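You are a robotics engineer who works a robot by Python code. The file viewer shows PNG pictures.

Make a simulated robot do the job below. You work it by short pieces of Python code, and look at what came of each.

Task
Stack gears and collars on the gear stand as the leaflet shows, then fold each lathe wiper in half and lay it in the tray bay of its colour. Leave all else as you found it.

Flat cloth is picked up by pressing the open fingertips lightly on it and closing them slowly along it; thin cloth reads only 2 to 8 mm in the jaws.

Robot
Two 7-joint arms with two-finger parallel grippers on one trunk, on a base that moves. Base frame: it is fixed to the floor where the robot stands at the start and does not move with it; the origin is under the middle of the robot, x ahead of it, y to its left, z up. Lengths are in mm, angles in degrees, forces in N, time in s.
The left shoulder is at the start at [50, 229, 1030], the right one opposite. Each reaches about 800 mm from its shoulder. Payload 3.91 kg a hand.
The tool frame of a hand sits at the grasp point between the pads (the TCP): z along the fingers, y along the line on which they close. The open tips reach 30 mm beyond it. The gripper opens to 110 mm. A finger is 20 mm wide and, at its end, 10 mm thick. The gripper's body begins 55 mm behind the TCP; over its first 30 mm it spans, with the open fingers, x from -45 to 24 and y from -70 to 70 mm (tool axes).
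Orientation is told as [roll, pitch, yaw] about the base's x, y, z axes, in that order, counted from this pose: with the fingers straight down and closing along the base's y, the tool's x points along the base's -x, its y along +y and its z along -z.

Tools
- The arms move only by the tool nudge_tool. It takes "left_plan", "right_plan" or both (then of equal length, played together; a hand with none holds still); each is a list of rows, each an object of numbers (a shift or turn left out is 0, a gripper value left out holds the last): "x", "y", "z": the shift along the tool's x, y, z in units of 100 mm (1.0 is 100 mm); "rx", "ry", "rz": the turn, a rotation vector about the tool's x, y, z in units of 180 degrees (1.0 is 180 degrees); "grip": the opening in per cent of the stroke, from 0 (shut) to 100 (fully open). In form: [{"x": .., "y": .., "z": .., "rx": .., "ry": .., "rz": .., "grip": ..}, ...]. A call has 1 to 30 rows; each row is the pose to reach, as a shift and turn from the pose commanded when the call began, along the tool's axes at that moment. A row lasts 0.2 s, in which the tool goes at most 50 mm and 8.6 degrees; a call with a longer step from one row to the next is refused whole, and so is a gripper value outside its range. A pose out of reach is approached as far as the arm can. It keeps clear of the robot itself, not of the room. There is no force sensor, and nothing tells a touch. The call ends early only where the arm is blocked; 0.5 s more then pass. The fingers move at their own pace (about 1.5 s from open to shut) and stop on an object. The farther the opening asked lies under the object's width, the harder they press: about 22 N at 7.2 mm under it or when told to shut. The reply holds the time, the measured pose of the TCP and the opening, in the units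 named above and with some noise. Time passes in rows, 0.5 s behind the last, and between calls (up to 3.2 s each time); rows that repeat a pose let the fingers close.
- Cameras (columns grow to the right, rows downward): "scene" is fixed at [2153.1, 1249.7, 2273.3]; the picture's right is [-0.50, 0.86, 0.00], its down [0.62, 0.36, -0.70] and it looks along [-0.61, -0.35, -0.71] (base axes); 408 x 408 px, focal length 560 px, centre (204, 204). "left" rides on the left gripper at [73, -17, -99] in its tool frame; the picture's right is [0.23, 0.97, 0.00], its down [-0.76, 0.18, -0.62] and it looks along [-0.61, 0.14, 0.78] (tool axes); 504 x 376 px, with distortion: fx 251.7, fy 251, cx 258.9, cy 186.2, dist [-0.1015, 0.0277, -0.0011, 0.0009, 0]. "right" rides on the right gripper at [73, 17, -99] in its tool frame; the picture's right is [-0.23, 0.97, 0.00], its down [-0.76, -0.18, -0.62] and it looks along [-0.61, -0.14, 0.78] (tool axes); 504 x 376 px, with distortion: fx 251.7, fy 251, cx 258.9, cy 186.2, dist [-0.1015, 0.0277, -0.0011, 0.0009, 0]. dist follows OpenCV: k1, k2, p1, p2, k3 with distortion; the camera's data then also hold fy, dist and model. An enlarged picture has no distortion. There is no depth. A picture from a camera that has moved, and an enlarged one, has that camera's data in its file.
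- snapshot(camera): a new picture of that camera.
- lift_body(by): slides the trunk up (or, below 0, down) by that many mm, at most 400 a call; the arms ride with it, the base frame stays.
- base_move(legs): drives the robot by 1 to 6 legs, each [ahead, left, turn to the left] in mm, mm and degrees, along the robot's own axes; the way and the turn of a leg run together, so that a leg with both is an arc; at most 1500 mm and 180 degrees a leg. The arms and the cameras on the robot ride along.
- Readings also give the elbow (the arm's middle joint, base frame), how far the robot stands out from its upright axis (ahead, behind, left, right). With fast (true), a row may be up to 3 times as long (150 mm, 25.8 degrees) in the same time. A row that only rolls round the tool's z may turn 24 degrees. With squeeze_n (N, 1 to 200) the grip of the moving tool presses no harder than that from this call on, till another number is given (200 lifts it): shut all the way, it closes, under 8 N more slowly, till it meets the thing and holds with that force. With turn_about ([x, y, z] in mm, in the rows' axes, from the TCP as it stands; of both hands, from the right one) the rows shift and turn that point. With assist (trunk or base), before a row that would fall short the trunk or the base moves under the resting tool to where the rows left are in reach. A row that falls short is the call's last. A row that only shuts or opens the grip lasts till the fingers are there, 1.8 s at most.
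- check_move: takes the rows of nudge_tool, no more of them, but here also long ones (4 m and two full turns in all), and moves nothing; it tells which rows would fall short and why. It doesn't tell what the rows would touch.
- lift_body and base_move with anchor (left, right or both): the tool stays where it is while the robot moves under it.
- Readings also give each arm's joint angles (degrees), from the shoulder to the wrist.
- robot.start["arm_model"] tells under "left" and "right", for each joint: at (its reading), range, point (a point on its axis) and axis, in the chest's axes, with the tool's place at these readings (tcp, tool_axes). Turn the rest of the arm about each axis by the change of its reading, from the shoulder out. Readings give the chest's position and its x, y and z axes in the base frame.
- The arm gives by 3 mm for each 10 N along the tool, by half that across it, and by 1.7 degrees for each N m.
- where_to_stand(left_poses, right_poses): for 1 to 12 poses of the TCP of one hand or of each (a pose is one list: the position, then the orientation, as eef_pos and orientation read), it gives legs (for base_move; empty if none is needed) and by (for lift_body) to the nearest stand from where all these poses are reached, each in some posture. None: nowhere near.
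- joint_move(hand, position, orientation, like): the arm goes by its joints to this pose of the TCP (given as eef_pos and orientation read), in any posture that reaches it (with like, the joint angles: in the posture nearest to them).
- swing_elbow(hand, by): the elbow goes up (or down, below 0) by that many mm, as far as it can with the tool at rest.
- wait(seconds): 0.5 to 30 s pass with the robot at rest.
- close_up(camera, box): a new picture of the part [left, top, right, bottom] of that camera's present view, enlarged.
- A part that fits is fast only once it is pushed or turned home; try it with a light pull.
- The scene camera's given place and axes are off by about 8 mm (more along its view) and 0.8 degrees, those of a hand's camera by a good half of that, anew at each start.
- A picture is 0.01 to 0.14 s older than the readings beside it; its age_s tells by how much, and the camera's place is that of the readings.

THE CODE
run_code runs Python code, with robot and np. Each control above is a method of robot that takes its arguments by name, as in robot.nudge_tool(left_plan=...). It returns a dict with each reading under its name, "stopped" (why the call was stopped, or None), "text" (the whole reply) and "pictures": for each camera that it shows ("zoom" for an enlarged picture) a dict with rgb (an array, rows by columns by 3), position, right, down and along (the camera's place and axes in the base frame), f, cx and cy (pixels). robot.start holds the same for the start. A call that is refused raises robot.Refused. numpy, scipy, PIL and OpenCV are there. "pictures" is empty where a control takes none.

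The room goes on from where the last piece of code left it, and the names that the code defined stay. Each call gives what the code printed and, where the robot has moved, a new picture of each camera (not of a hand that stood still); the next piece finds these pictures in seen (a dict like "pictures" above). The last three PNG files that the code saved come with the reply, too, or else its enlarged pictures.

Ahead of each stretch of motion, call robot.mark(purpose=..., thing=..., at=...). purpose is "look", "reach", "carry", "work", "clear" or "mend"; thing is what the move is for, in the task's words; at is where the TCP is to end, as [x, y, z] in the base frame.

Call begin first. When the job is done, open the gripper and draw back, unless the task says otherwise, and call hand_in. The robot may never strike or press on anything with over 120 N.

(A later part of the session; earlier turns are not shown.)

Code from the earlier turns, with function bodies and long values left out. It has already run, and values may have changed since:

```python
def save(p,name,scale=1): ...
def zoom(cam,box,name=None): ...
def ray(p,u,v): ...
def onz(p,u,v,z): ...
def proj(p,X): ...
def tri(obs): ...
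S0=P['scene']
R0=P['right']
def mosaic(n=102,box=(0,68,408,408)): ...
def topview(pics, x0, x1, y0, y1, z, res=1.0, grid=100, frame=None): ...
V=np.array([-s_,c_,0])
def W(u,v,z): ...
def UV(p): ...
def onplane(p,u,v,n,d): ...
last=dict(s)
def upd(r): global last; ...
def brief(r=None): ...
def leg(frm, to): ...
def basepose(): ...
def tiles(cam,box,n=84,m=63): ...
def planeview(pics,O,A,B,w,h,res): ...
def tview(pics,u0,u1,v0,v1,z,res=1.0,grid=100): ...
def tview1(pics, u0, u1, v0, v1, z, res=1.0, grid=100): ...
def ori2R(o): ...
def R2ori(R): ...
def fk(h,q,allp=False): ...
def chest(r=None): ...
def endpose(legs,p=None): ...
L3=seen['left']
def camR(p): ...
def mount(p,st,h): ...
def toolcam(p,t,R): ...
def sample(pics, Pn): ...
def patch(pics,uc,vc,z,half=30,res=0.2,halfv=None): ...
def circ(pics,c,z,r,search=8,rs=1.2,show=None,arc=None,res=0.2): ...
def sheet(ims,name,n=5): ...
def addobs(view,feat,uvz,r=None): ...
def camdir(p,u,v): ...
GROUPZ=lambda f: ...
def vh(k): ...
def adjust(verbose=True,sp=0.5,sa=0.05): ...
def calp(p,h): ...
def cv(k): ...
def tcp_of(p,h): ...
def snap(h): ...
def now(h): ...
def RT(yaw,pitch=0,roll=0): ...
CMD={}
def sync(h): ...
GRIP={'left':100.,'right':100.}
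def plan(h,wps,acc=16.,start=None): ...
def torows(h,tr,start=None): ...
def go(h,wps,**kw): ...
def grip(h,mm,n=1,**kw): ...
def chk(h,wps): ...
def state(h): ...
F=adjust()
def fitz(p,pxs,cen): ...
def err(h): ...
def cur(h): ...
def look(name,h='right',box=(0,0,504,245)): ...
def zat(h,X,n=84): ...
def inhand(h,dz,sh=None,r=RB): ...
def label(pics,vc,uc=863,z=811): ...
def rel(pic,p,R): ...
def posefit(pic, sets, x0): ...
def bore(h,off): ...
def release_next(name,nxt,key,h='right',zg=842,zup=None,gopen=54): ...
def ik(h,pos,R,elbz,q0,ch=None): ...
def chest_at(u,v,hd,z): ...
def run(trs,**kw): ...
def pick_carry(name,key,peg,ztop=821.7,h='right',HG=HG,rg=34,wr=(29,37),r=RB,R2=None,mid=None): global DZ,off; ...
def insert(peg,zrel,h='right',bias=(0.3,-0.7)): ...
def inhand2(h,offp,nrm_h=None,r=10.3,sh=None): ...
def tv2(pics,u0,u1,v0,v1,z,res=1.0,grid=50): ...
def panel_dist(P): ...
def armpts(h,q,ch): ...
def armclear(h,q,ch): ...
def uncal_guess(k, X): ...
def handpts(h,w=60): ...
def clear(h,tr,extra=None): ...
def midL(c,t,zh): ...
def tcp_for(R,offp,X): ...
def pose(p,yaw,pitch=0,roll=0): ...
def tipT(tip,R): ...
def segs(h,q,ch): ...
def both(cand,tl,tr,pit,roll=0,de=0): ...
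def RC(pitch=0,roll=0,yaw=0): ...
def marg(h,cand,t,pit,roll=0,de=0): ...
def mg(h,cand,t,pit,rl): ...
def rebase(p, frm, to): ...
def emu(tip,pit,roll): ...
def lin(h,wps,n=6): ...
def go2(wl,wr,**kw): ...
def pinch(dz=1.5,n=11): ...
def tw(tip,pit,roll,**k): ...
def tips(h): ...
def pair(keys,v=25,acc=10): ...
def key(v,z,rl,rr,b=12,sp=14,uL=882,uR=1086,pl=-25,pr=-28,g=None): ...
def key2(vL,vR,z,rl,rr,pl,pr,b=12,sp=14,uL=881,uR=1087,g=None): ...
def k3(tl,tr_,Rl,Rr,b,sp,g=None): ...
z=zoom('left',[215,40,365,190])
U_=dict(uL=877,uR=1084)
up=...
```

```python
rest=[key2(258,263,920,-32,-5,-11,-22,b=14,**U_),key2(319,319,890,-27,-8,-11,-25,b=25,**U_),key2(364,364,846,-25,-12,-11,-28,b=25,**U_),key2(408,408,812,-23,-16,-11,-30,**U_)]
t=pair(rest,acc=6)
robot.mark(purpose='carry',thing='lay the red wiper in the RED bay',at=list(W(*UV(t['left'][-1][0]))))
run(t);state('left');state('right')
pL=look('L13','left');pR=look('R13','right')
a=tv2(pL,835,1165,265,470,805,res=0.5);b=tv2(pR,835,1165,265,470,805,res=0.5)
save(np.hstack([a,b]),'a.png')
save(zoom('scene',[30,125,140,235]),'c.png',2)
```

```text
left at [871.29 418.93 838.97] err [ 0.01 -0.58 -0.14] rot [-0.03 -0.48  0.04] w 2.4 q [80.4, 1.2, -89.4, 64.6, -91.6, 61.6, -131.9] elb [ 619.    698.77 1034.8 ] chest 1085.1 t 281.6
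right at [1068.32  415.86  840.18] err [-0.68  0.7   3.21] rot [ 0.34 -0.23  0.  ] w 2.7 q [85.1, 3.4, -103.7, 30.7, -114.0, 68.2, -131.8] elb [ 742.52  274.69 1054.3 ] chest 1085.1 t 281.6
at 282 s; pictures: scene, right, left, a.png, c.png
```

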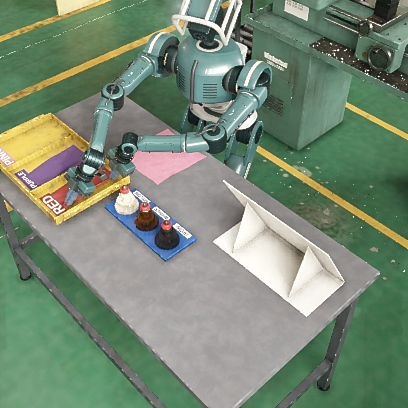

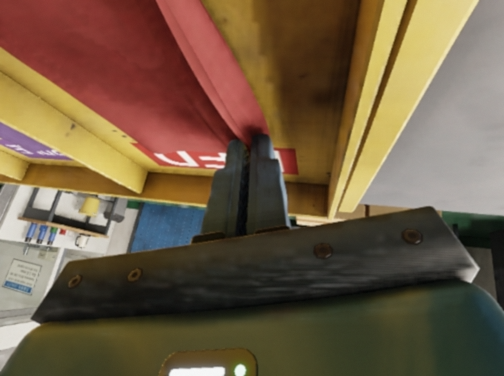

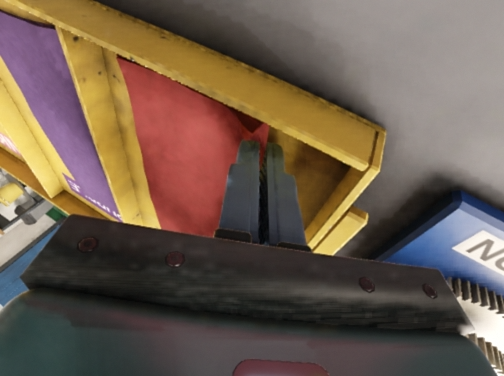

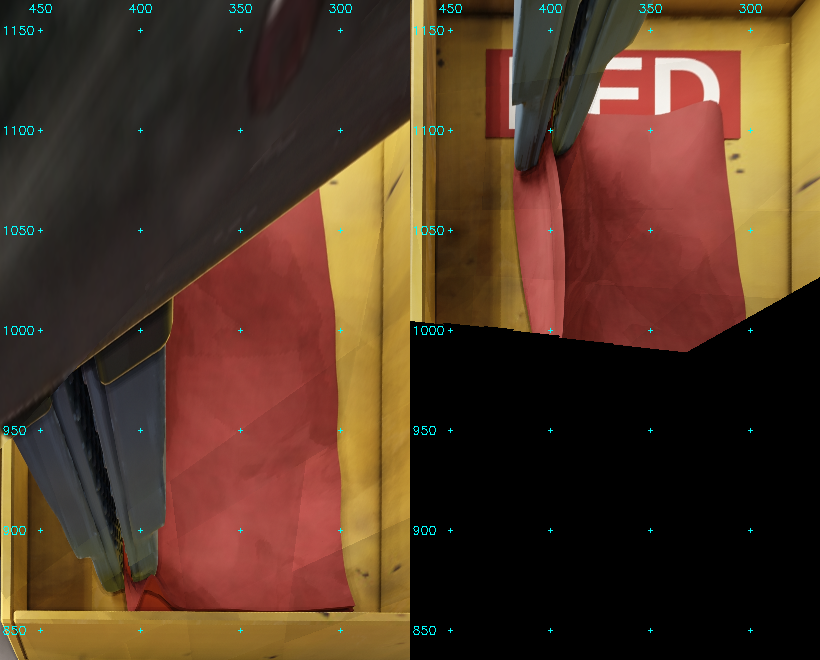

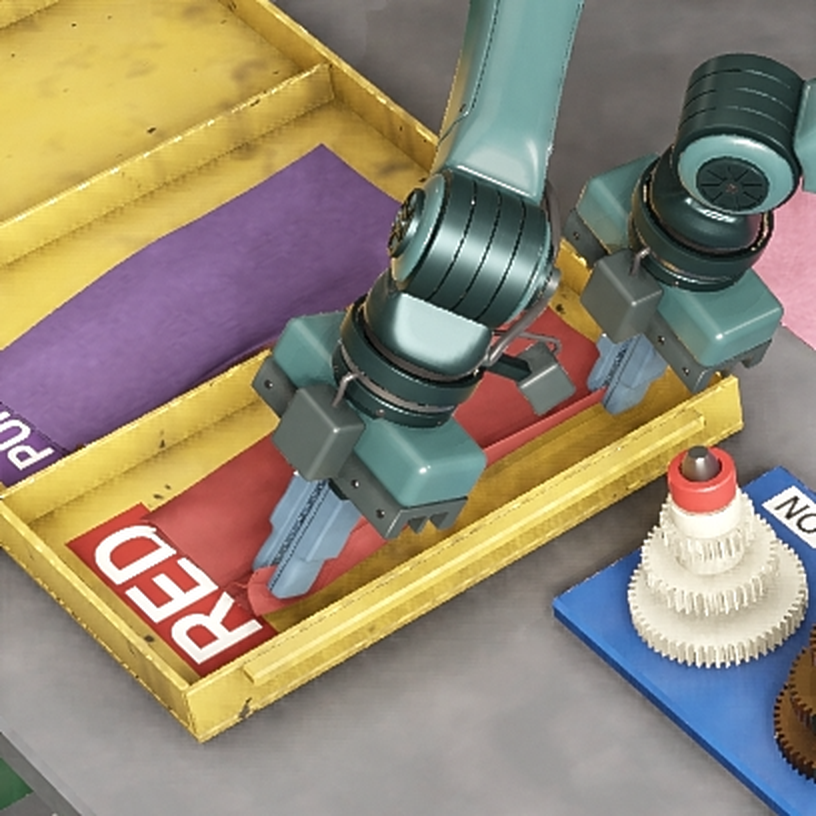

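```python
robot.mark(purpose='clear',thing='red wiper',at=list(W(860,420,950)))
run({h:[(CMD[h][0],CMD[h][1],15/1.1)] for h in('left','right')})
keys=[((877,414,818),RC(-11,-23),None,(1084,418,812),RC(-30,-16),None,5,8),((877,423,832),RC(-11,-22),None,(1083,423,826),RC(-30,-15),None,8,10),((865,415,920),RC(-11,-10),None,(1068,410,920),RC(-27,-5),None,8,30)]
run(pair(keys,acc=10));state('left');state('right')
pL=look('L14','left');pR=look('R14','right')
a=tv2(pL,835,1165,200,470,805,res=0.5);b=tv2(pR,835,1165,200,470,805,res=0.5)
save(np.hstack([a,b]),'a.png')
save(zoom('scene',[30,125,140,235]),'c.png',2)
```

```text
left at [859.4  419.02 948.99] err [ 0.12 -1.09 -0.01] rot [0.04 0.04 0.02] w 15.4 q [95.3, -3.1, -88.3, 65.2, -88.6, 79.0, -126.0] elb [ 627.02  678.1  1115.1 ] chest 1085.0 t 285.3
right at [1052.39  411.34  947.22] err [-1.99 -0.99  0.6 ] rot [-0.45  0.11  0.09] w 14.1 q [95.8, 14.7, -96.6, 47.8, -106.3, 76.1, -130.1] elb [ 754.09  215.01 1113.3 ] chest 1085.0 t 285.3
at 285 s; pictures: scene, right, left, a.png, c.png
```

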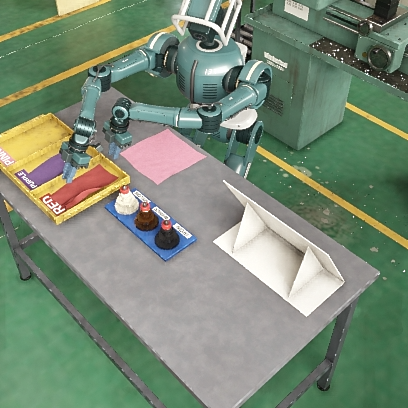

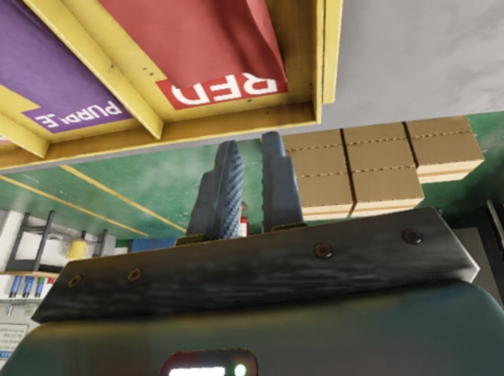

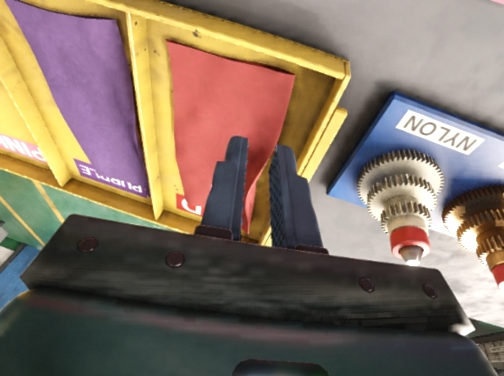

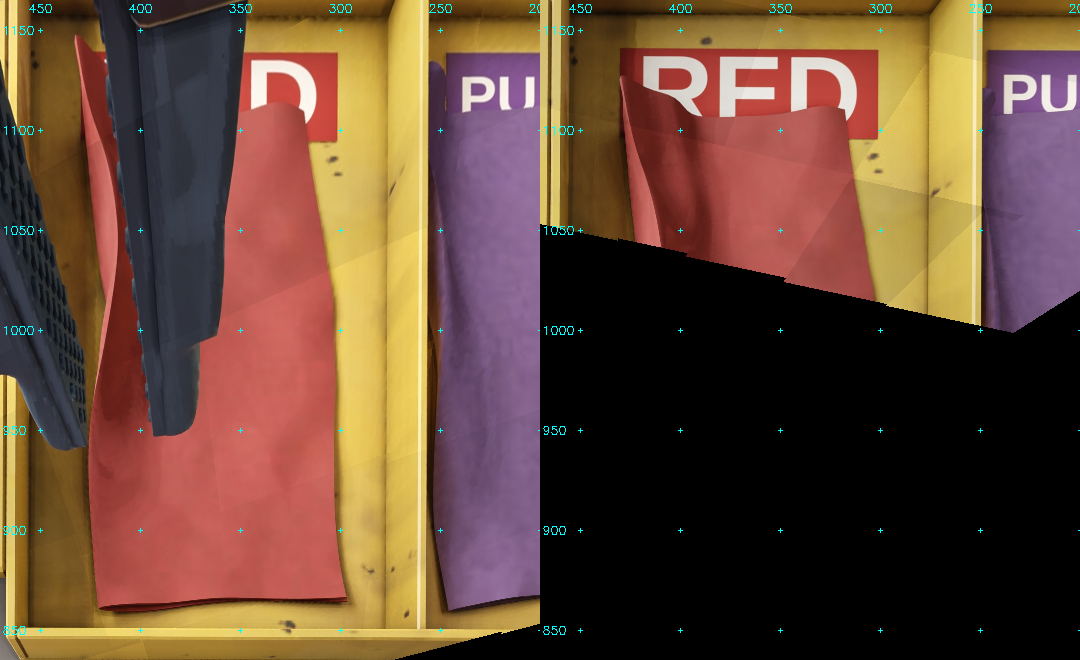

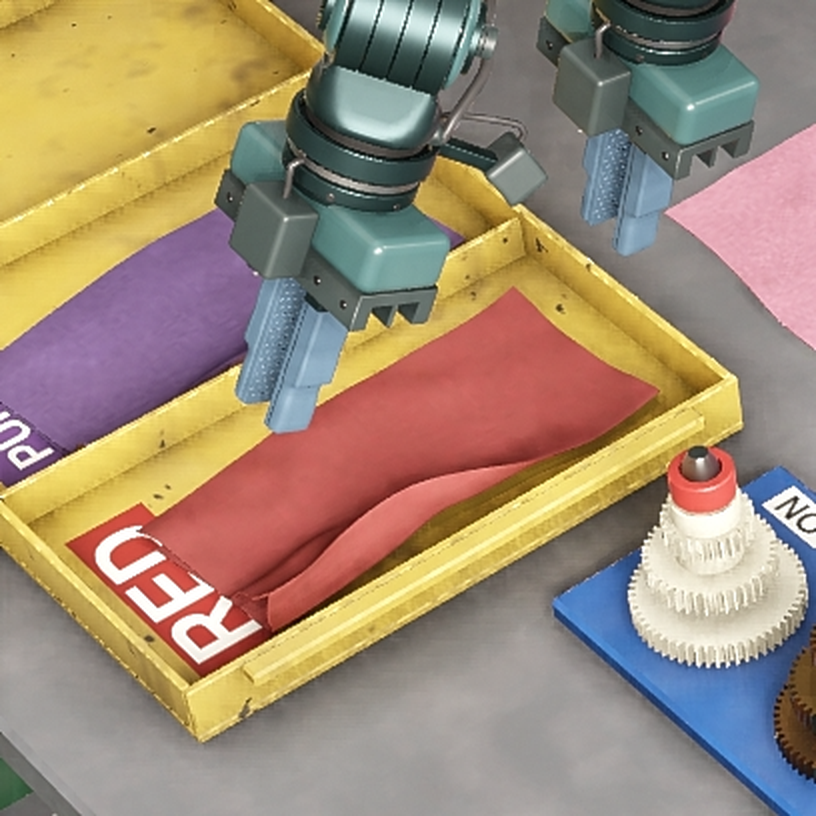

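```python
robot.mark(purpose='work',thing='smooth the red wiper\'s fold',at=list(W(1055,436,838)))
u_=1068
go('right',[tw((u_,396,860),-29,-18,g=0,b=15,v=25),tw((u_,398,831),-29,-18,b=6,v=10),tw((u_,412,824),-29,-18,b=5,v=7),tw((u_,421,815),-29,-18,b=3,v=6),tw((u_+2,423,808.5),-29,-18,v=5)]);state('right')
save(zoom('scene',[45,155,125,235]),'b.png',1.5)
go('right',[tw((u_,421,850),-29,-16,b=15,v=20),tw((1055,410,920),-27,-5)]);state('right')
save(zoom('scene',[45,155,125,235]),'c.png',1.5)
```

```text
Traceback (most recent call last):
  File "code95", line 4, in <module>
    go('right',[tw((u_,396,860),-29,-18,g=0,b=15,v=25),tw((u_,398,831),-29,-18,b=6,v=10),tw((u_,412,824),-29,-18,b=5,v=7),tw((u_,421,815),-29,-18,b=3,v=6),tw((u_+2,423,808.5),-29,-18,v=5)]);state('right')
    ~~^^^^^^^^^^^^^^^^^^^^^^^^^^^^^^^^^^^^^^^^^^^^^^^^^^^^^^^^^^^^^^^^^^^^^^^^^^^^^^^^^^^^^^^^^^^^^^^^^^^^^^^^^^^^^^^^^^^^^^^^^^^^^^^^^^^^^^^^^^^^^^^^^^^^^^^^^^^^^^^^^^^^^^^^^^^^^^^^^^^^^^^
  File "code21", line 58, in go
    def go(h,wps,**kw): return run({h:plan(h,wps)},**kw)
                               ~~~^^^^^^^^^^^^^^^^^^^^^^
  File "code36", line 9, in run
    if 'every row is in reach' not in t_: raise RuntimeError('not moved: '+t_)
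                                          ^^^^^^^^^^^^^^^^^^^^^^^^^^^^^^^^^^^^
RuntimeError: not moved: right hand would fall short: row 4, 5, 6, 7, 8, 9, 10, 11, 12, 13 (row 4: the arm would meet the other arm; short by 17.0 mm and 3.0 degrees; the last pose is in reach with the trunk moved by -100.0 mm; with assist the robot looks for a place from which the rows are in reach)
at 285 s; pictures: scene
```

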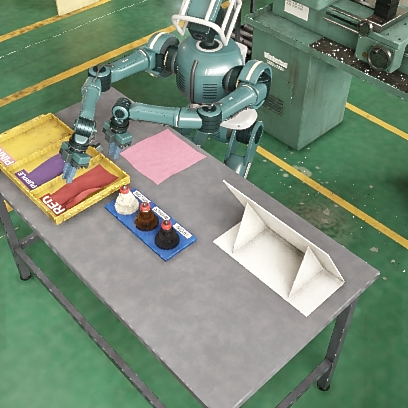

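```python
def floorv(p):
    return tv2([p],-200,1700,-1500,300,0,res=3.5,grid=200)
save(np.hstack([floorv(calp(R0,'right')),floorv(calp(L3,'left'))]),'a.png')
PLp=np.array([643.5,523]);PRp=np.array([638,318])
# left: long roll to yaw 270 on the way to above the pink wiper
wl=[dict(p=(760,520,1000),R=RT(90),b=60,g=48),dict(p=(680,540,985),R=RT(180),b=40),dict(p=(*PLp,950),R=RT(268.5))]
tl=plan('left',wl);print(len(tl))
print(robot.check_move(left_plan=torows('left',tl[::-1][::2][::-1]+[(W(*PLp,828),RT(268.5),48)]))['text'])
```

```text
37
left hand would fall short: row 13, 14, 15, 16, 17, 18, 19, 20 (row 13: joint 7 at its end (1 is at the shoulder); short by 4.0 mm and 112.0 degrees; another posture of the arm reaches the last pose; with assist the robot looks for a place from which the rows are in reach)
at 285 s; pictures: scene, a.png
```

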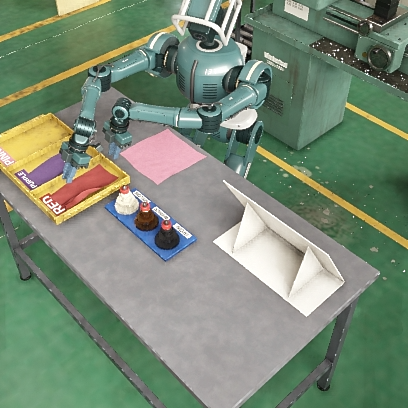

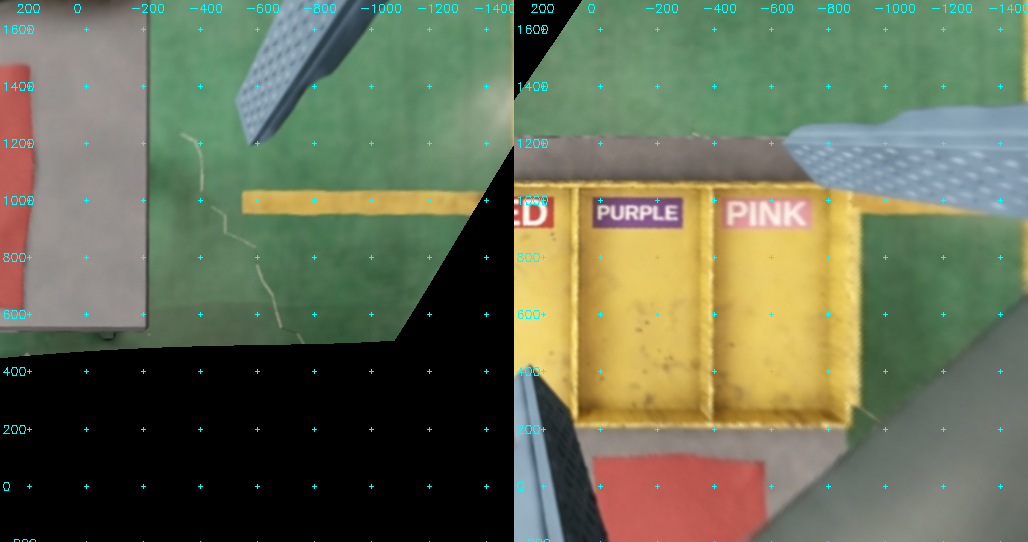

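```python
u_=1068
tl=plan('left',[dict(p=(740,550,990),R=RT(45,0),b=60,g=48),dict(p=(690,560,985),R=RT(140))])
wr=[tw((u_,396,860),-29,-18,g=0,b=15,v=25),tw((u_,398,831),-29,-18,b=6,v=10),tw((u_,412,824),-29,-18,b=5,v=7),tw((u_,421,815),-29,-18,b=3,v=6),tw((u_+2,423,808.5),-29,-18,v=5,b=0),tw((u_,421,850),-29,-16,b=15,v=20),tw((1050,405,915),-27,-5)]
tr=plan('right',wr);tr=[(CMD['right'][0],CMD['right'][1],GRIP['right'])]*3+tr;print(len(tl),len(tr))
robot.mark(purpose='work',thing='smooth the red wiper\'s fold',at=list(W(1055,436,838)))
run({'left':tl,'right':tr});state('left');state('right')
save(zoom('scene',[45,150,125,230]),'c.png',2)
save(zoom('right',[120,0,320,150]),'b.png',1.5)
```

```text
21 22
left at [689.02 558.96 985.63] err [-0.98 -1.04  0.63] rot [-0.24 -0.11 -0.25] w 47.5 q [108.9, 27.5, -94.0, 109.1, -72.7, 88.9, 24.9] elb [ 546.32  821.87 1177.7 ] chest 1084.9 t 290.2
right at [1035.96  405.88  942.16] err [-0.42 -1.45  0.53] rot [0.09 0.09 0.13] w 0.0 q [96.3, 18.8, -97.3, 56.7, -106.8, 76.8, -125.0] elb [ 756.03  194.1  1112.8 ] chest 1084.9 t 290.2
at 290 s; pictures: scene, right, left, c.png, b.png
```

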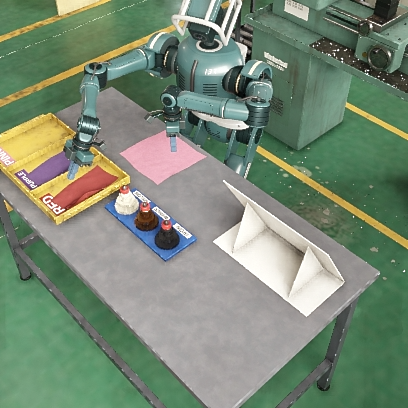

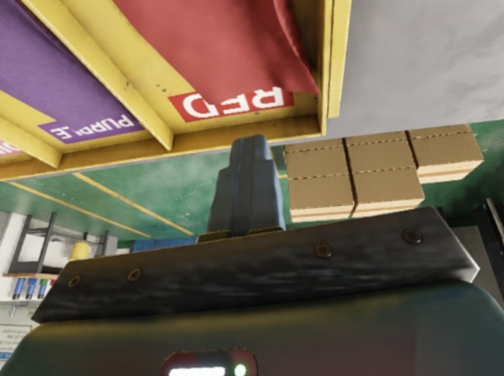

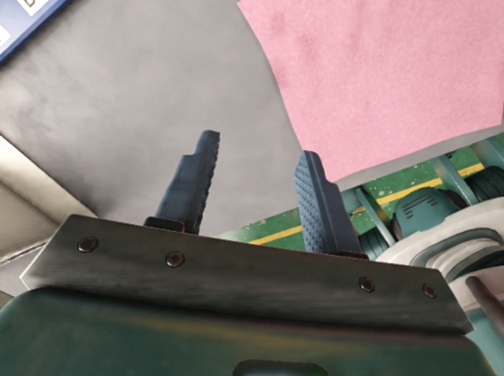

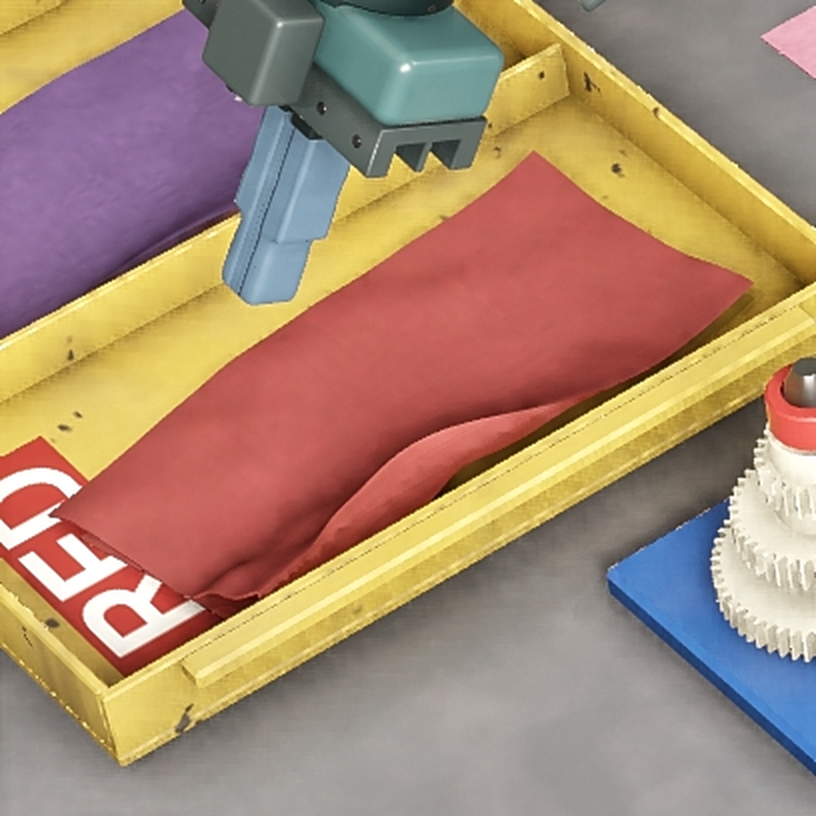

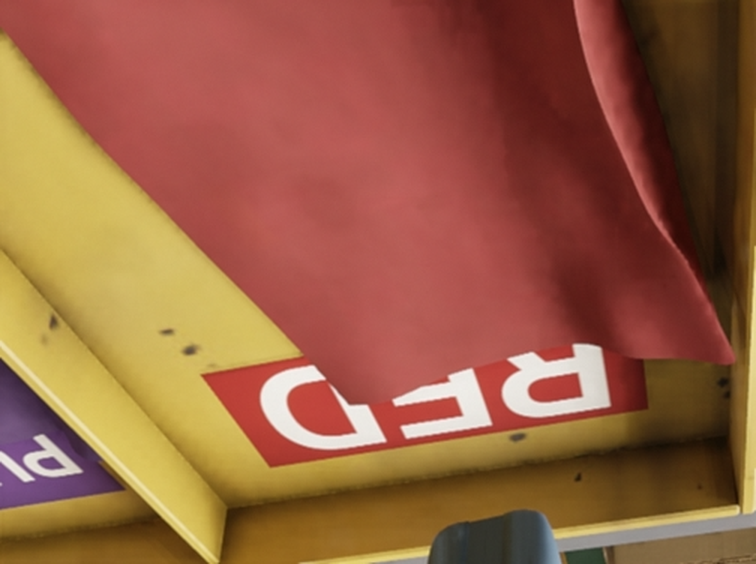

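```python
pR=look('R15','right')
# scene camera: fit a small correction from known points
zs=zoom('scene',[45,150,125,230])
b=tv2(pR,835,1165,265,470,805,res=0.5)
zs2=zoom('scene',[20,120,156,256])
known=[(W(*F['pegN']),None)]
a=tv2([zs2],815,1185,245,490,805,res=0.5)
save(a,'b.png');save(b,'a.png');print(UV(pR[-1]['position']))
```

```text
[925.   431.66 995.39]
at 290 s; pictures: b.png, a.png
```

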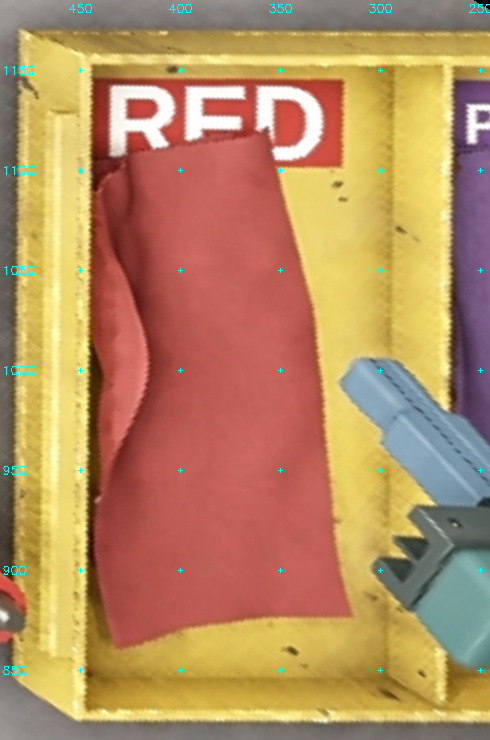

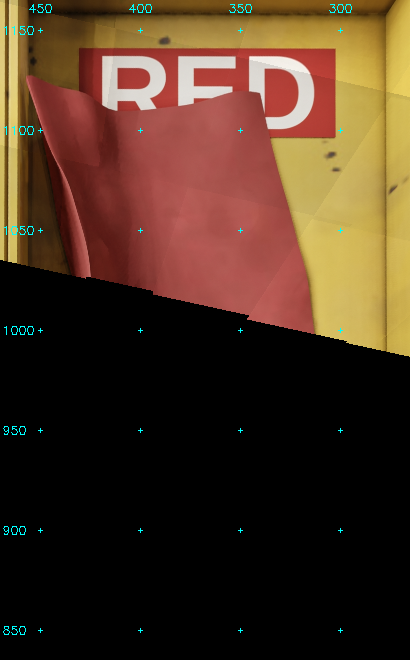

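```python
robot.mark(purpose='mend',thing='straighten the red wiper',at=list(W(1092,381,836)))
go('right',[tw((1089,402,850),-30,-3,b=15,v=25),tw((1089,402,818),-30,-3,b=3,v=12),tw((1089,402,809),-30,-3,v=5,b=0),tw((1110,378,809),-30,-3,v=6)]);state('right')
p,R=now('right');print('tip',UV(p+R[:,2]*30))
go('right',[tw((1105,378,850),-30,-3,b=15,v=20),tw((1050,360,915),-27,-3)]);state('right')
zs2=zoom('scene',[20,120,156,256]);save(tv2([zs2],815,1185,80,490,805,res=0.5),'b.png')
save(zoom('scene',[45,150,125,230]),'c.png',2)
```

```text
right at [1094.31  378.08  838.07] err [-0.69 -1.28  3.12] rot [ 0.07 -0.01  0.28] w 0.0 q [84.3, 13.1, -98.0, 34.7, -108.6, 59.0, -135.5] elb [ 751.74  227.15 1050.9 ] chest 1084.9 t 293.5
tip [1109.33  376.82  812.13]
right at [1037.06  359.54  941.9 ] err [ 0.68 -1.86  0.2 ] rot [ 0.06 -0.09 -0.12] w 0.0 q [96.6, 28.0, -97.1, 65.1, -106.8, 75.0, -124.9] elb [ 751.63  145.01 1114.  ] chest 1084.9 t 295.4
at 295 s; pictures: scene, right, b.png, c.png
```

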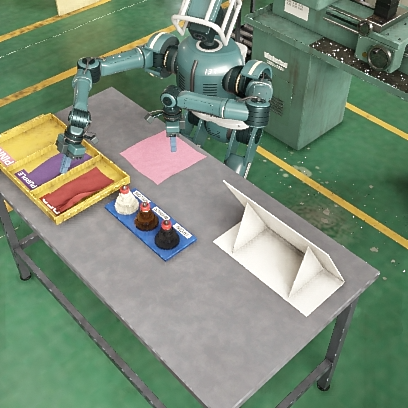

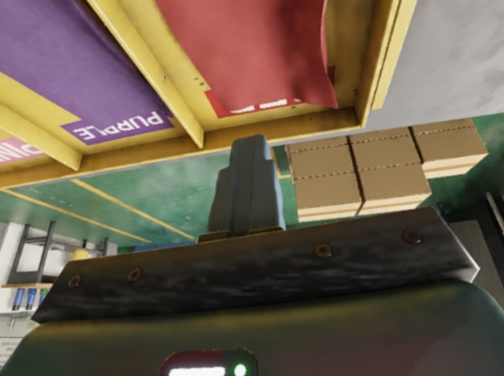

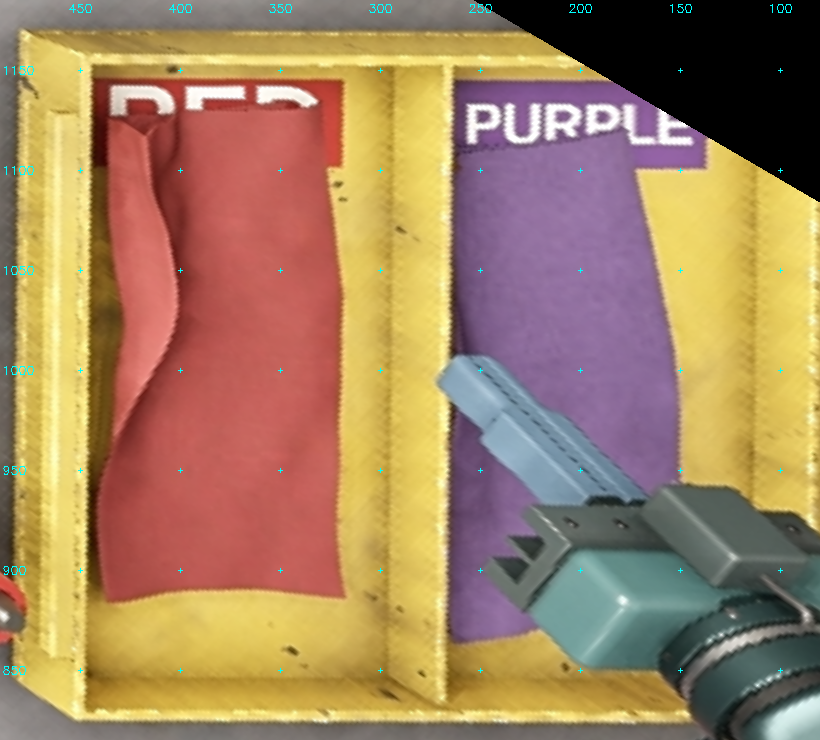

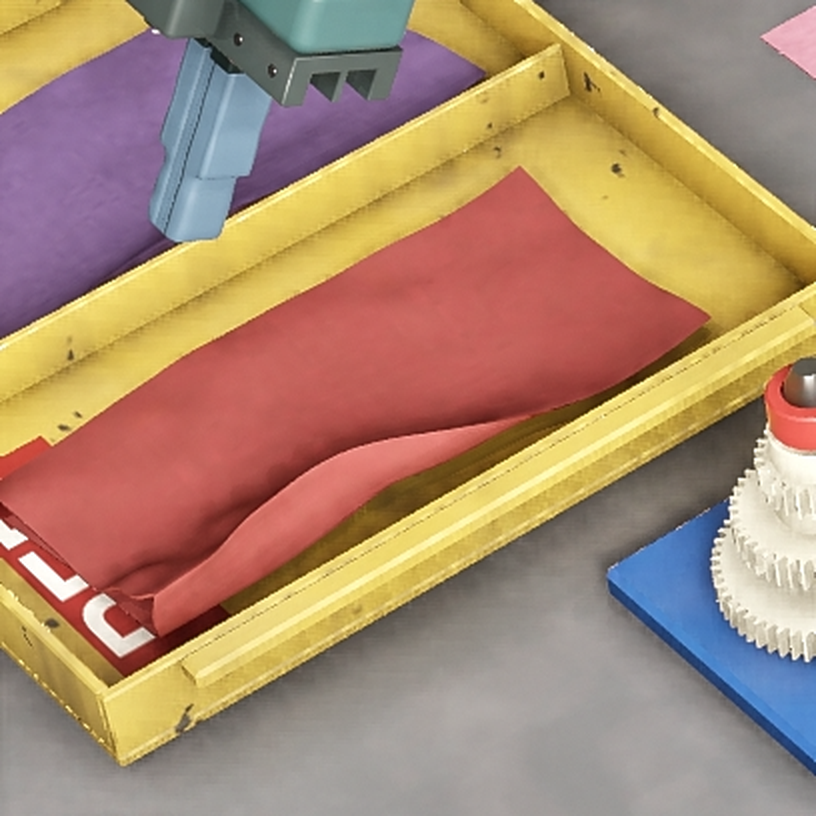

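```python
pR=look('R16','right');save(tv2(pR,980,1165,265,470,805,res=0.4),'a.png');print(UV(pR[-1]['position']))
u_=1045
robot.mark(purpose='mend',thing='iron the red wiper\'s fold flat',at=list(W(1039,402,837)))
go('right',[tw((u_,378,850),-13,2,b=15,v=25),tw((u_,378,815),-13,2,b=3,v=12),tw((u_,378,805.5),-13,2,v=5)]);state('right')
p,R=CMD['right']
run({'right':[(p+V*(k*2.8),R,k*5.6/1.1) for k in range(1,9)]});state('right')
p,R=now('right');print('tip',UV(p+R[:,2]*30))
save(zoom('scene',[45,150,125,230]),'b.png',1.5)
go('right',[tw((u_,400,850),-13,0,b=15,v=20),tw((1030,380,920),-24,0)]);state('right')
save(zoom('scene',[45,150,125,230]),'c.png',1.5)
```

```text
[926.04 383.97 995.64]
right at [1037.52  376.64  836.43] err [-0.74 -0.34  1.72] rot [-0.05 -0.14  0.02] w 0.0 q [85.1, 18.8, -93.7, 43.1, -96.6, 71.9, -138.1] elb [ 754.11  193.53 1057.9 ] chest 1085.0 t 297.7
right at [1038.68  397.43  837.35] err [ 0.43 -1.95  2.64] rot [-0.37 -0.1  -0.11] w 44.5 q [85.1, 14.2, -93.6, 38.0, -96.5, 72.3, -138.6] elb [ 751.14  216.53 1057.6 ] chest 1085.3 t 300.0
tip [1045.48  398.25  808.15]
right at [1017.59  380.1   948.24] err [-0.21  0.1   0.84] rot [ 0.07 -0.15  0.1 ] w 44.5 q [98.1, 27.7, -97.3, 67.3, -102.1, 75.9, -122.7] elb [ 751.74  144.31 1121.7 ] chest 1084.1 t 301.8
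at 302 s; pictures: scene, right, a.png, b.png, c.png
```

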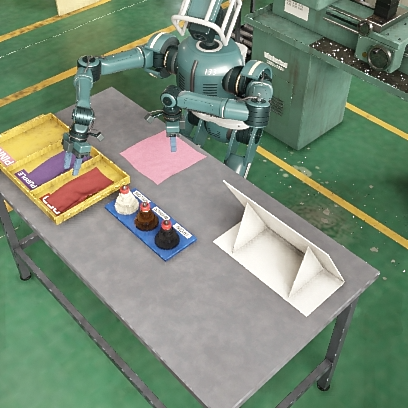

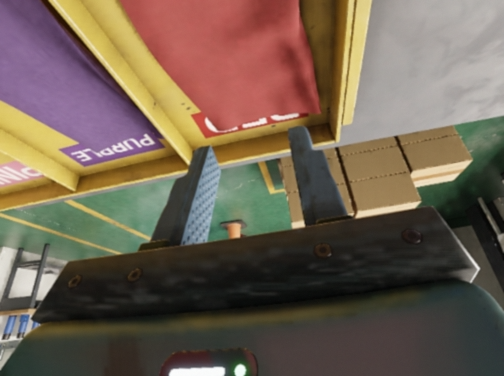

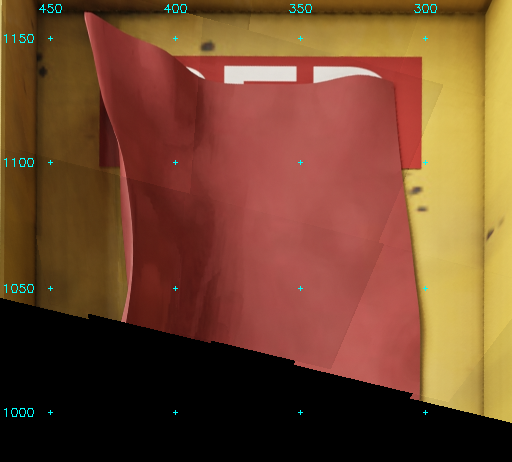

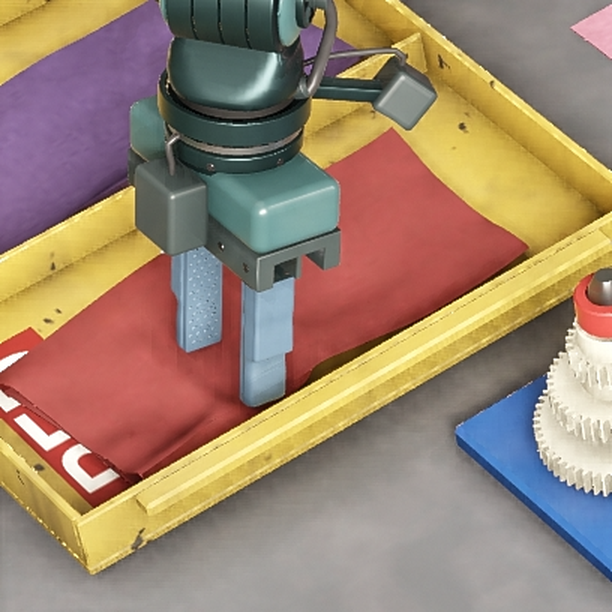

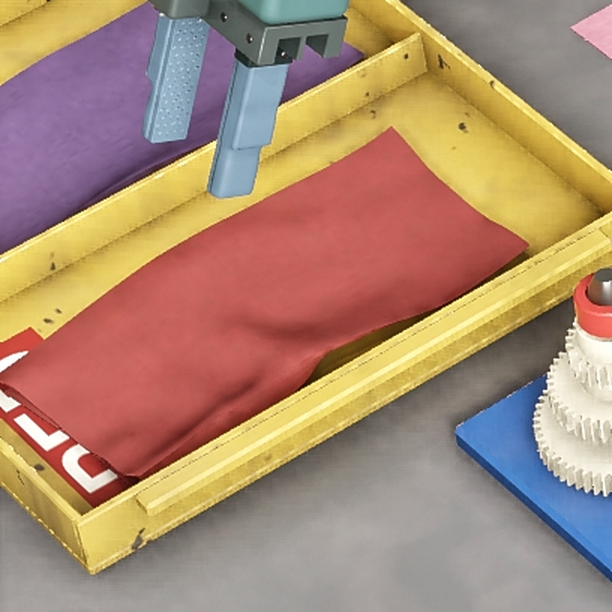

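```python
u_=1062
robot.mark(purpose='work',thing='iron the purple wiper\'s fold flat',at=list(W(1055,226,837)))
go('right',[tw((u_,219,900),-14,2,g=0,b=40,v=30,gf=1.0),tw((u_,219,815),-13,2,b=3,v=16),tw((u_,219,805.8),-13,2,v=5)]);state('right')
p,R=CMD['right']
run({'right':[(p+V*(k*0.8),R,k*5.6/1.1) for k in range(1,9)]});state('right')
go('right',[tw((u_,225,850),-13,0,b=15,v=20),tw((1000,235,930),-18,0)]);state('right')
zs2=zoom('scene',[10,120,146,256]);save(tv2([zs2],815,1185,80,490,805,res=0.5),'b.png')
save(zoom('scene',[15,130,105,220]),'c.png',2)
```

```text
right at [1055.69  215.91  838.06] err [ 0.43 -2.07  3.05] rot [ 0.03 -0.29  0.16] w 0.0 q [85.4, 38.1, -94.4, 50.0, -92.6, 69.6, -151.2] elb [ 740.19   91.54 1063.6 ] chest 1084.2 t 304.9
right at [1055.58  223.81  839.17] err [ 0.33 -0.57  4.16] rot [-0.33  0.    0.14] w 45.0 q [85.6, 36.9, -94.4, 49.1, -92.8, 70.1, -150.9] elb [ 739.57   95.73 1061.9 ] chest 1084.1 t 308.3
right at [991.3  233.97 958.77] err [ 0.57 -1.03  0.24] rot [ 0.02 -0.04 -0.03] w 45.0 q [100.2, 49.9, -95.6, 80.6, -96.9, 80.8, -133.1] elb [ 711.71   30.81 1120.5 ] chest 1086.0 t 310.1
at 310 s; pictures: scene, right, b.png, c.png
```

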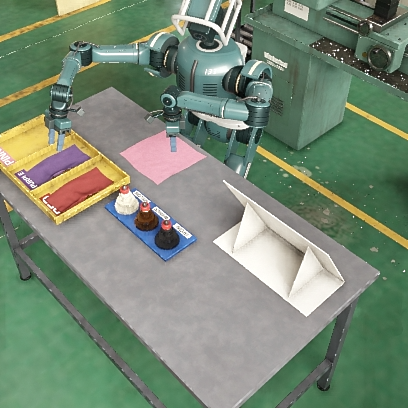

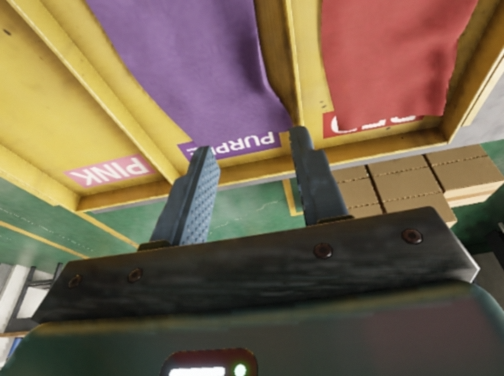

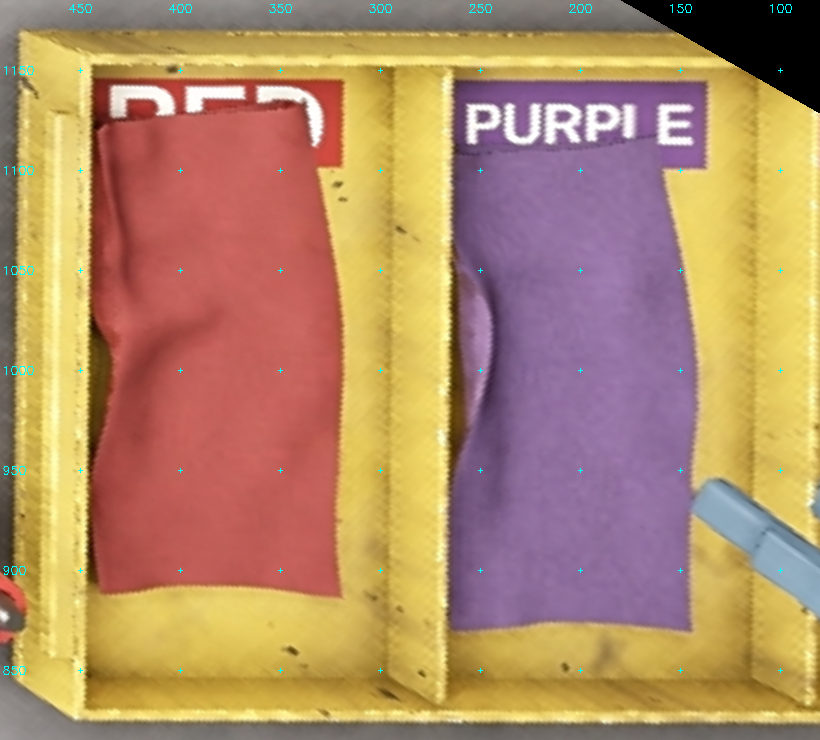

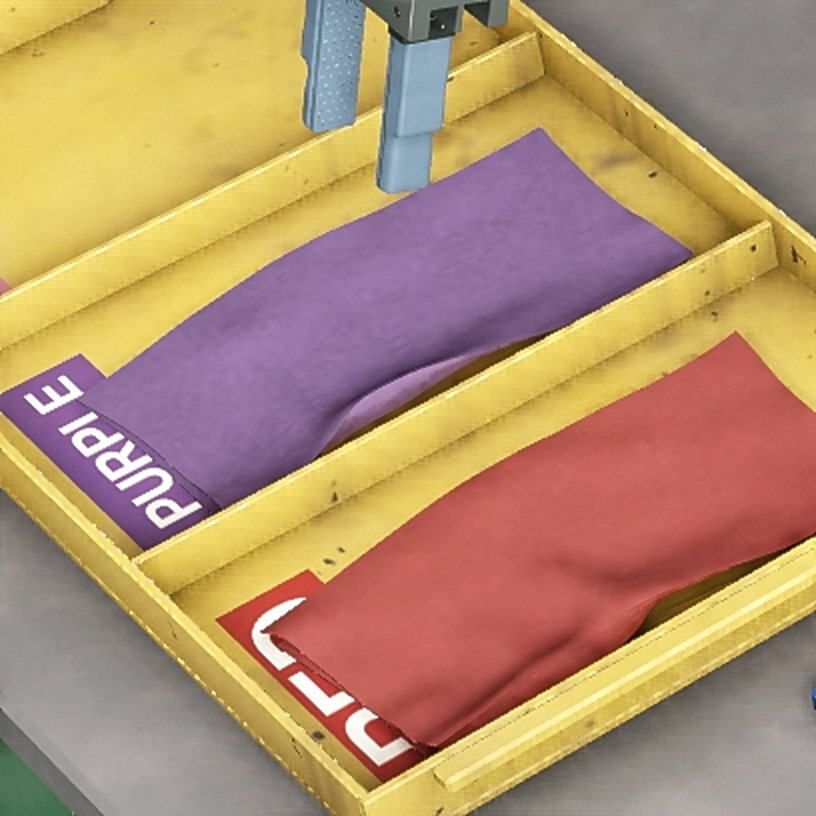

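```python
pR=look('R17','right');a=tv2(pR,940,1165,80,470,805,res=0.4);save(a,'a.png');print(UV(pR[-1]['position']))
o=UV(S0['position']);X=np.array([1020,240,805]);print((o-X)[:2]/(o-X)[2])
```

```text
[ 890.26  255.4  1030.48]
[0.47 1.07]
at 310 s; pictures: a.png
```

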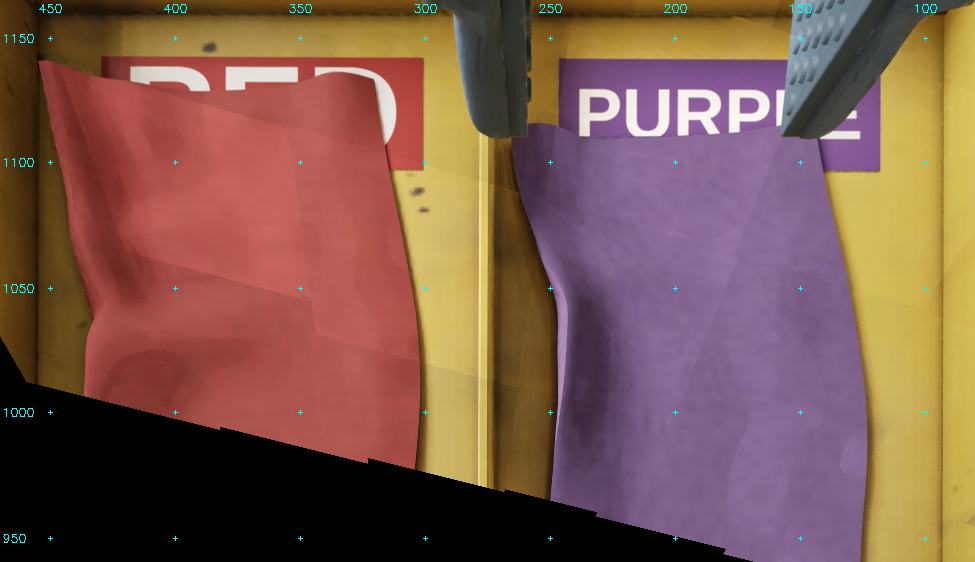

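```python
robot.mark(purpose='reach',thing='pink wiper',at=list(W(*PLp,828)))
Rp=RT(268.5)
go2([dict(p=(*PLp,900),R=Rp,b=25,g=48),dict(p=(*PLp,842),b=4,v=25),dict(p=(*PLp,828),v=6)],
    [dict(p=(*PRp,915),R=Rp,b=35,g=48,v=30),dict(p=(*PRp,842),b=4,v=25),dict(p=(*PRp,828),v=6)])
state('left');state('right')
pL=[calp(snap('left'),'left')];pR=[calp(snap('right'),'right')]
a=tv2(pL,480,800,270,580,799,res=0.6);b=tv2(pR,480,800,270,580,799,res=0.6)
save(np.hstack([a,b]),'a.png')
```

```text
left at [644.08 522.02 831.04] err [ 0.58 -0.98  3.04] rot [ 0.03  0.08 -0.14] w 47.5 q [106.2, 17.2, -118.4, 118.3, -86.5, 62.3, 168.9] elb [ 582.61  781.54 1161.1 ] chest 1085.7 t 315.6
right at [636.89 316.69 831.29] err [-1.11 -1.31  3.29] rot [ 0.03 -0.23  0.28] w 47.0 q [87.7, 50.4, -104.3, 141.7, -103.8, 81.3, 19.5] elb [ 712.17   27.5  1070.6 ] chest 1085.7 t 315.6
at 316 s; pictures: scene, right, left, a.png
```

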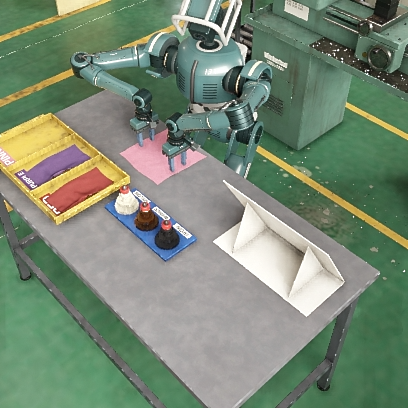

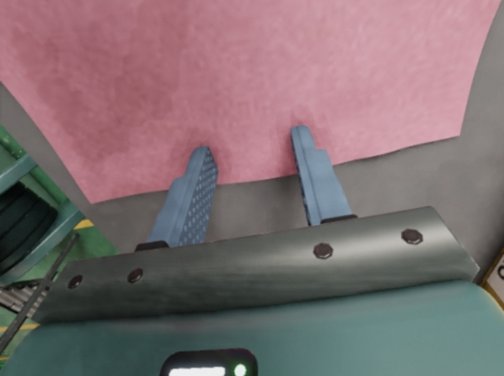

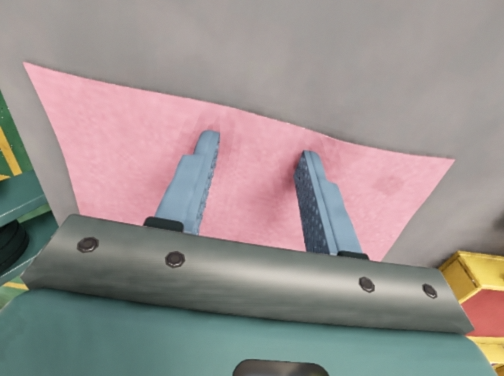

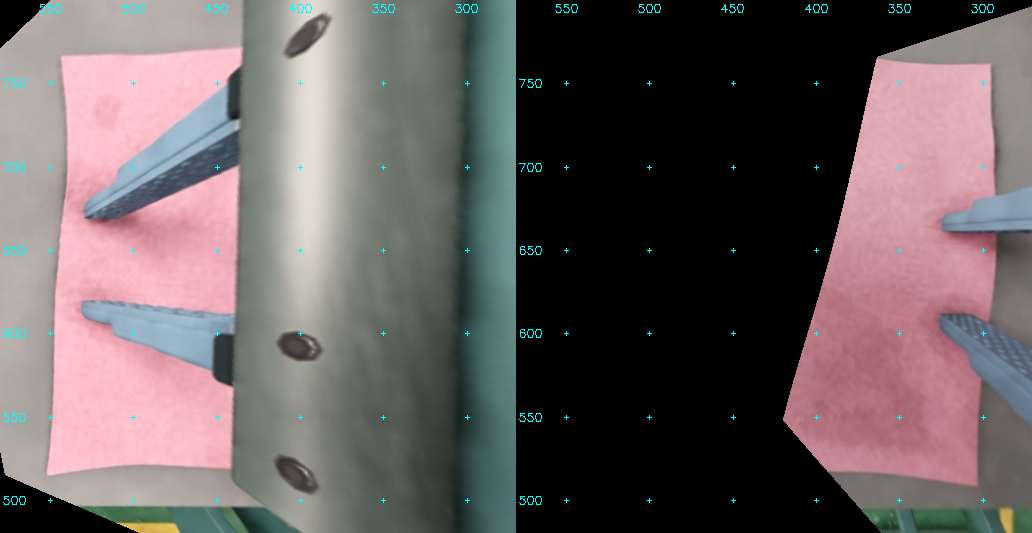

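```python
robot.mark(purpose='work',thing='pinch the pink wiper on its middle line',at=list(W(*PLp,828)))
pinch(dz=0)
assert 1.5<last['left_gripper_width']<8 and 1.5<last['right_gripper_width']<8
robot.mark(purpose='work',thing='fold the pink wiper by lifting its middle line',at=list(W(PLp[0]+15,PLp[1]+15,990)))
go2([dict(p=(PLp[0]+15,PLp[1]+15,990),v=20)],[dict(p=(PRp[0]+15,PRp[1]+15,990),v=20)]);state('left');state('right')
save(zoom('scene',[110,70,220,180]),'a.png',1.5)
```

```text
left at [643.56 523.63 830.38] err [0.06 0.63 2.38] rot [-0.05 -0.07 -0.02] w 2.5 q [106.2, 17.2, -118.4, 118.4, -86.7, 62.3, 169.1] elb [ 582.61  781.54 1161.1 ] chest 1085.3 t 319.2
right at [636.28 316.87 831.23] err [-1.72 -1.13  3.23] rot [-0.01  0.03 -0.14] w 2.7 q [87.6, 50.4, -104.1, 141.6, -103.5, 81.4, 19.7] elb [ 710.48   27.21 1072.7 ] chest 1085.3 t 319.2
left at [659.21 537.16 990.6 ] err [ 0.71 -0.84  0.6 ] rot [ 0.    0.01 -0.06] w 2.5 q [120.5, 24.7, -103.4, 114.6, -64.5, 79.3, 156.8] elb [ 532.29  806.95 1226.6 ] chest 1084.0 t 321.7
right at [653.47 331.63 989.72] err [ 0.47 -1.37 -0.28] rot [-0.11 -0.06 -0.07] w 2.4 q [108.2, 48.3, -85.7, 135.3, -68.9, 93.8, 15.4] elb [ 706.81   37.8  1155.2 ] chest 1084.0 t 321.7
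at 322 s; pictures: scene, right, left, a.png
```

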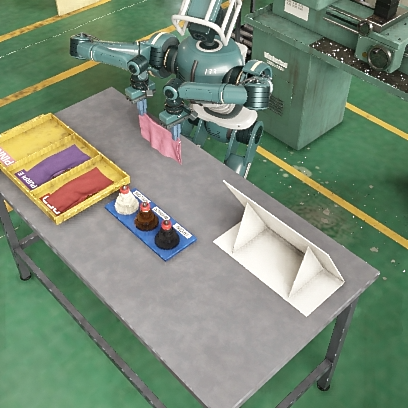

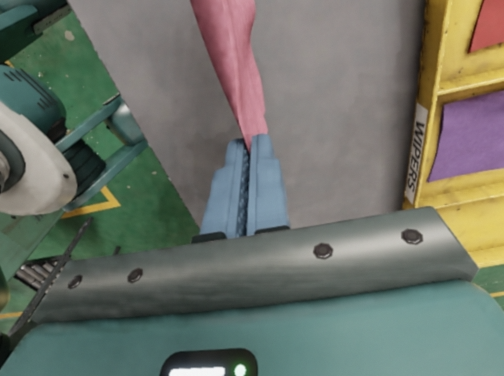

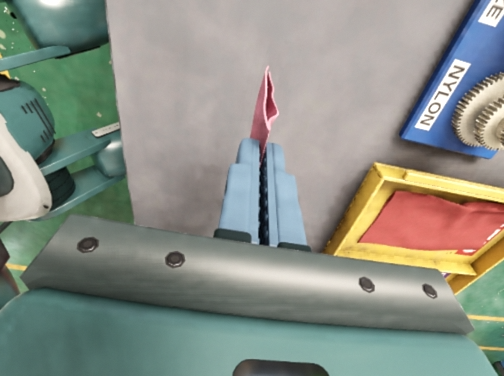

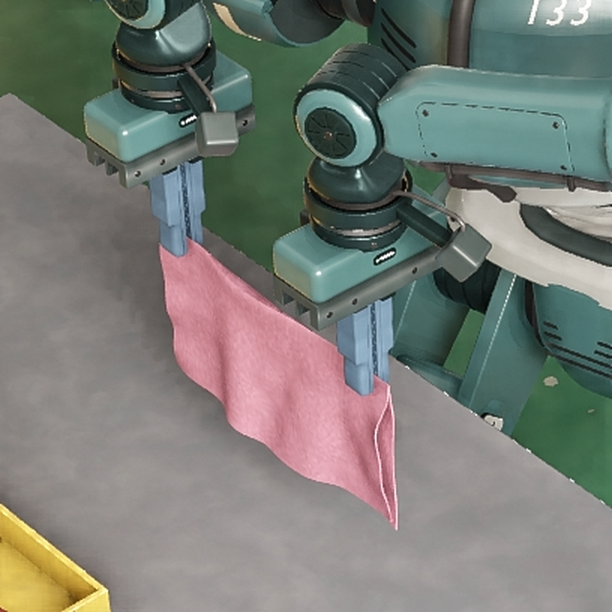

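```python
robot.mark(purpose='carry',thing='pink wiper',at=list(W(985,105,985)))
pts=[basepose(),(140,-70,25),(540,-470,95),(1040,-475,107.3)]
legs=[leg(a,b) for a,b in zip(pts[:-1],pts[1:])];print(np.array(legs))
r=upd(robot.base_move(legs=legs));brief()
sync('left');sync('right');print(tips('left'),tips('right'),np.linalg.norm(tips('left')-tips('right')))
def key3(v,z,roll,b=12,sp=14,uL=893,uR=1098.5,g=None): return ((uL,v,z),RC(0,roll),g,(uR,v,z),RC(0,roll),g,b,sp)
K0=[key3(106,958,20,sp=25)]
K1=[key3(106,916,20,b=14),key3(48,890,22,b=25),key3(3,846,25,b=25),key3(-40,812,27)]
t=pair(K0+K1,acc=8)
print(robot.check_move(left_plan=torows('left',t['left'][::-1][::2][::-1]),right_plan=torows('right',t['right'][::-1][::2][::-1]))['text'])
```

```text
[[-345.6  -371.37    9.35]
 [-155.93 -581.93   70.  ]
 [-101.79 -490.54   12.3 ]]
left uvz [ 891.73 -148.44  990.2 ] ori [0.0, -0.2, -16.6] w 2.5 q [120.5, 24.7, -103.4, 114.5, -64.5, 79.3, 156.8] elb [ 626.53 -281.81 1228.2 ]
right uvz [1097.72 -149.71  991.1 ] ori [0.1, -0.1, -16.6] w 2.4 q [108.1, 48.3, -85.8, 135.3, -69.0, 93.7, 15.5] elb [1391.31  -89.07 1155.3 ]
base uv [1040.58 -467.87] hd 107.3 chest z 1086.8 t 335.4 stopped None
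[ 891.62 -149.72  959.76] [1098.99 -150.7   960.91] 207.36991842259914
every row is in reach
at 335 s; pictures: scene, right, left
```

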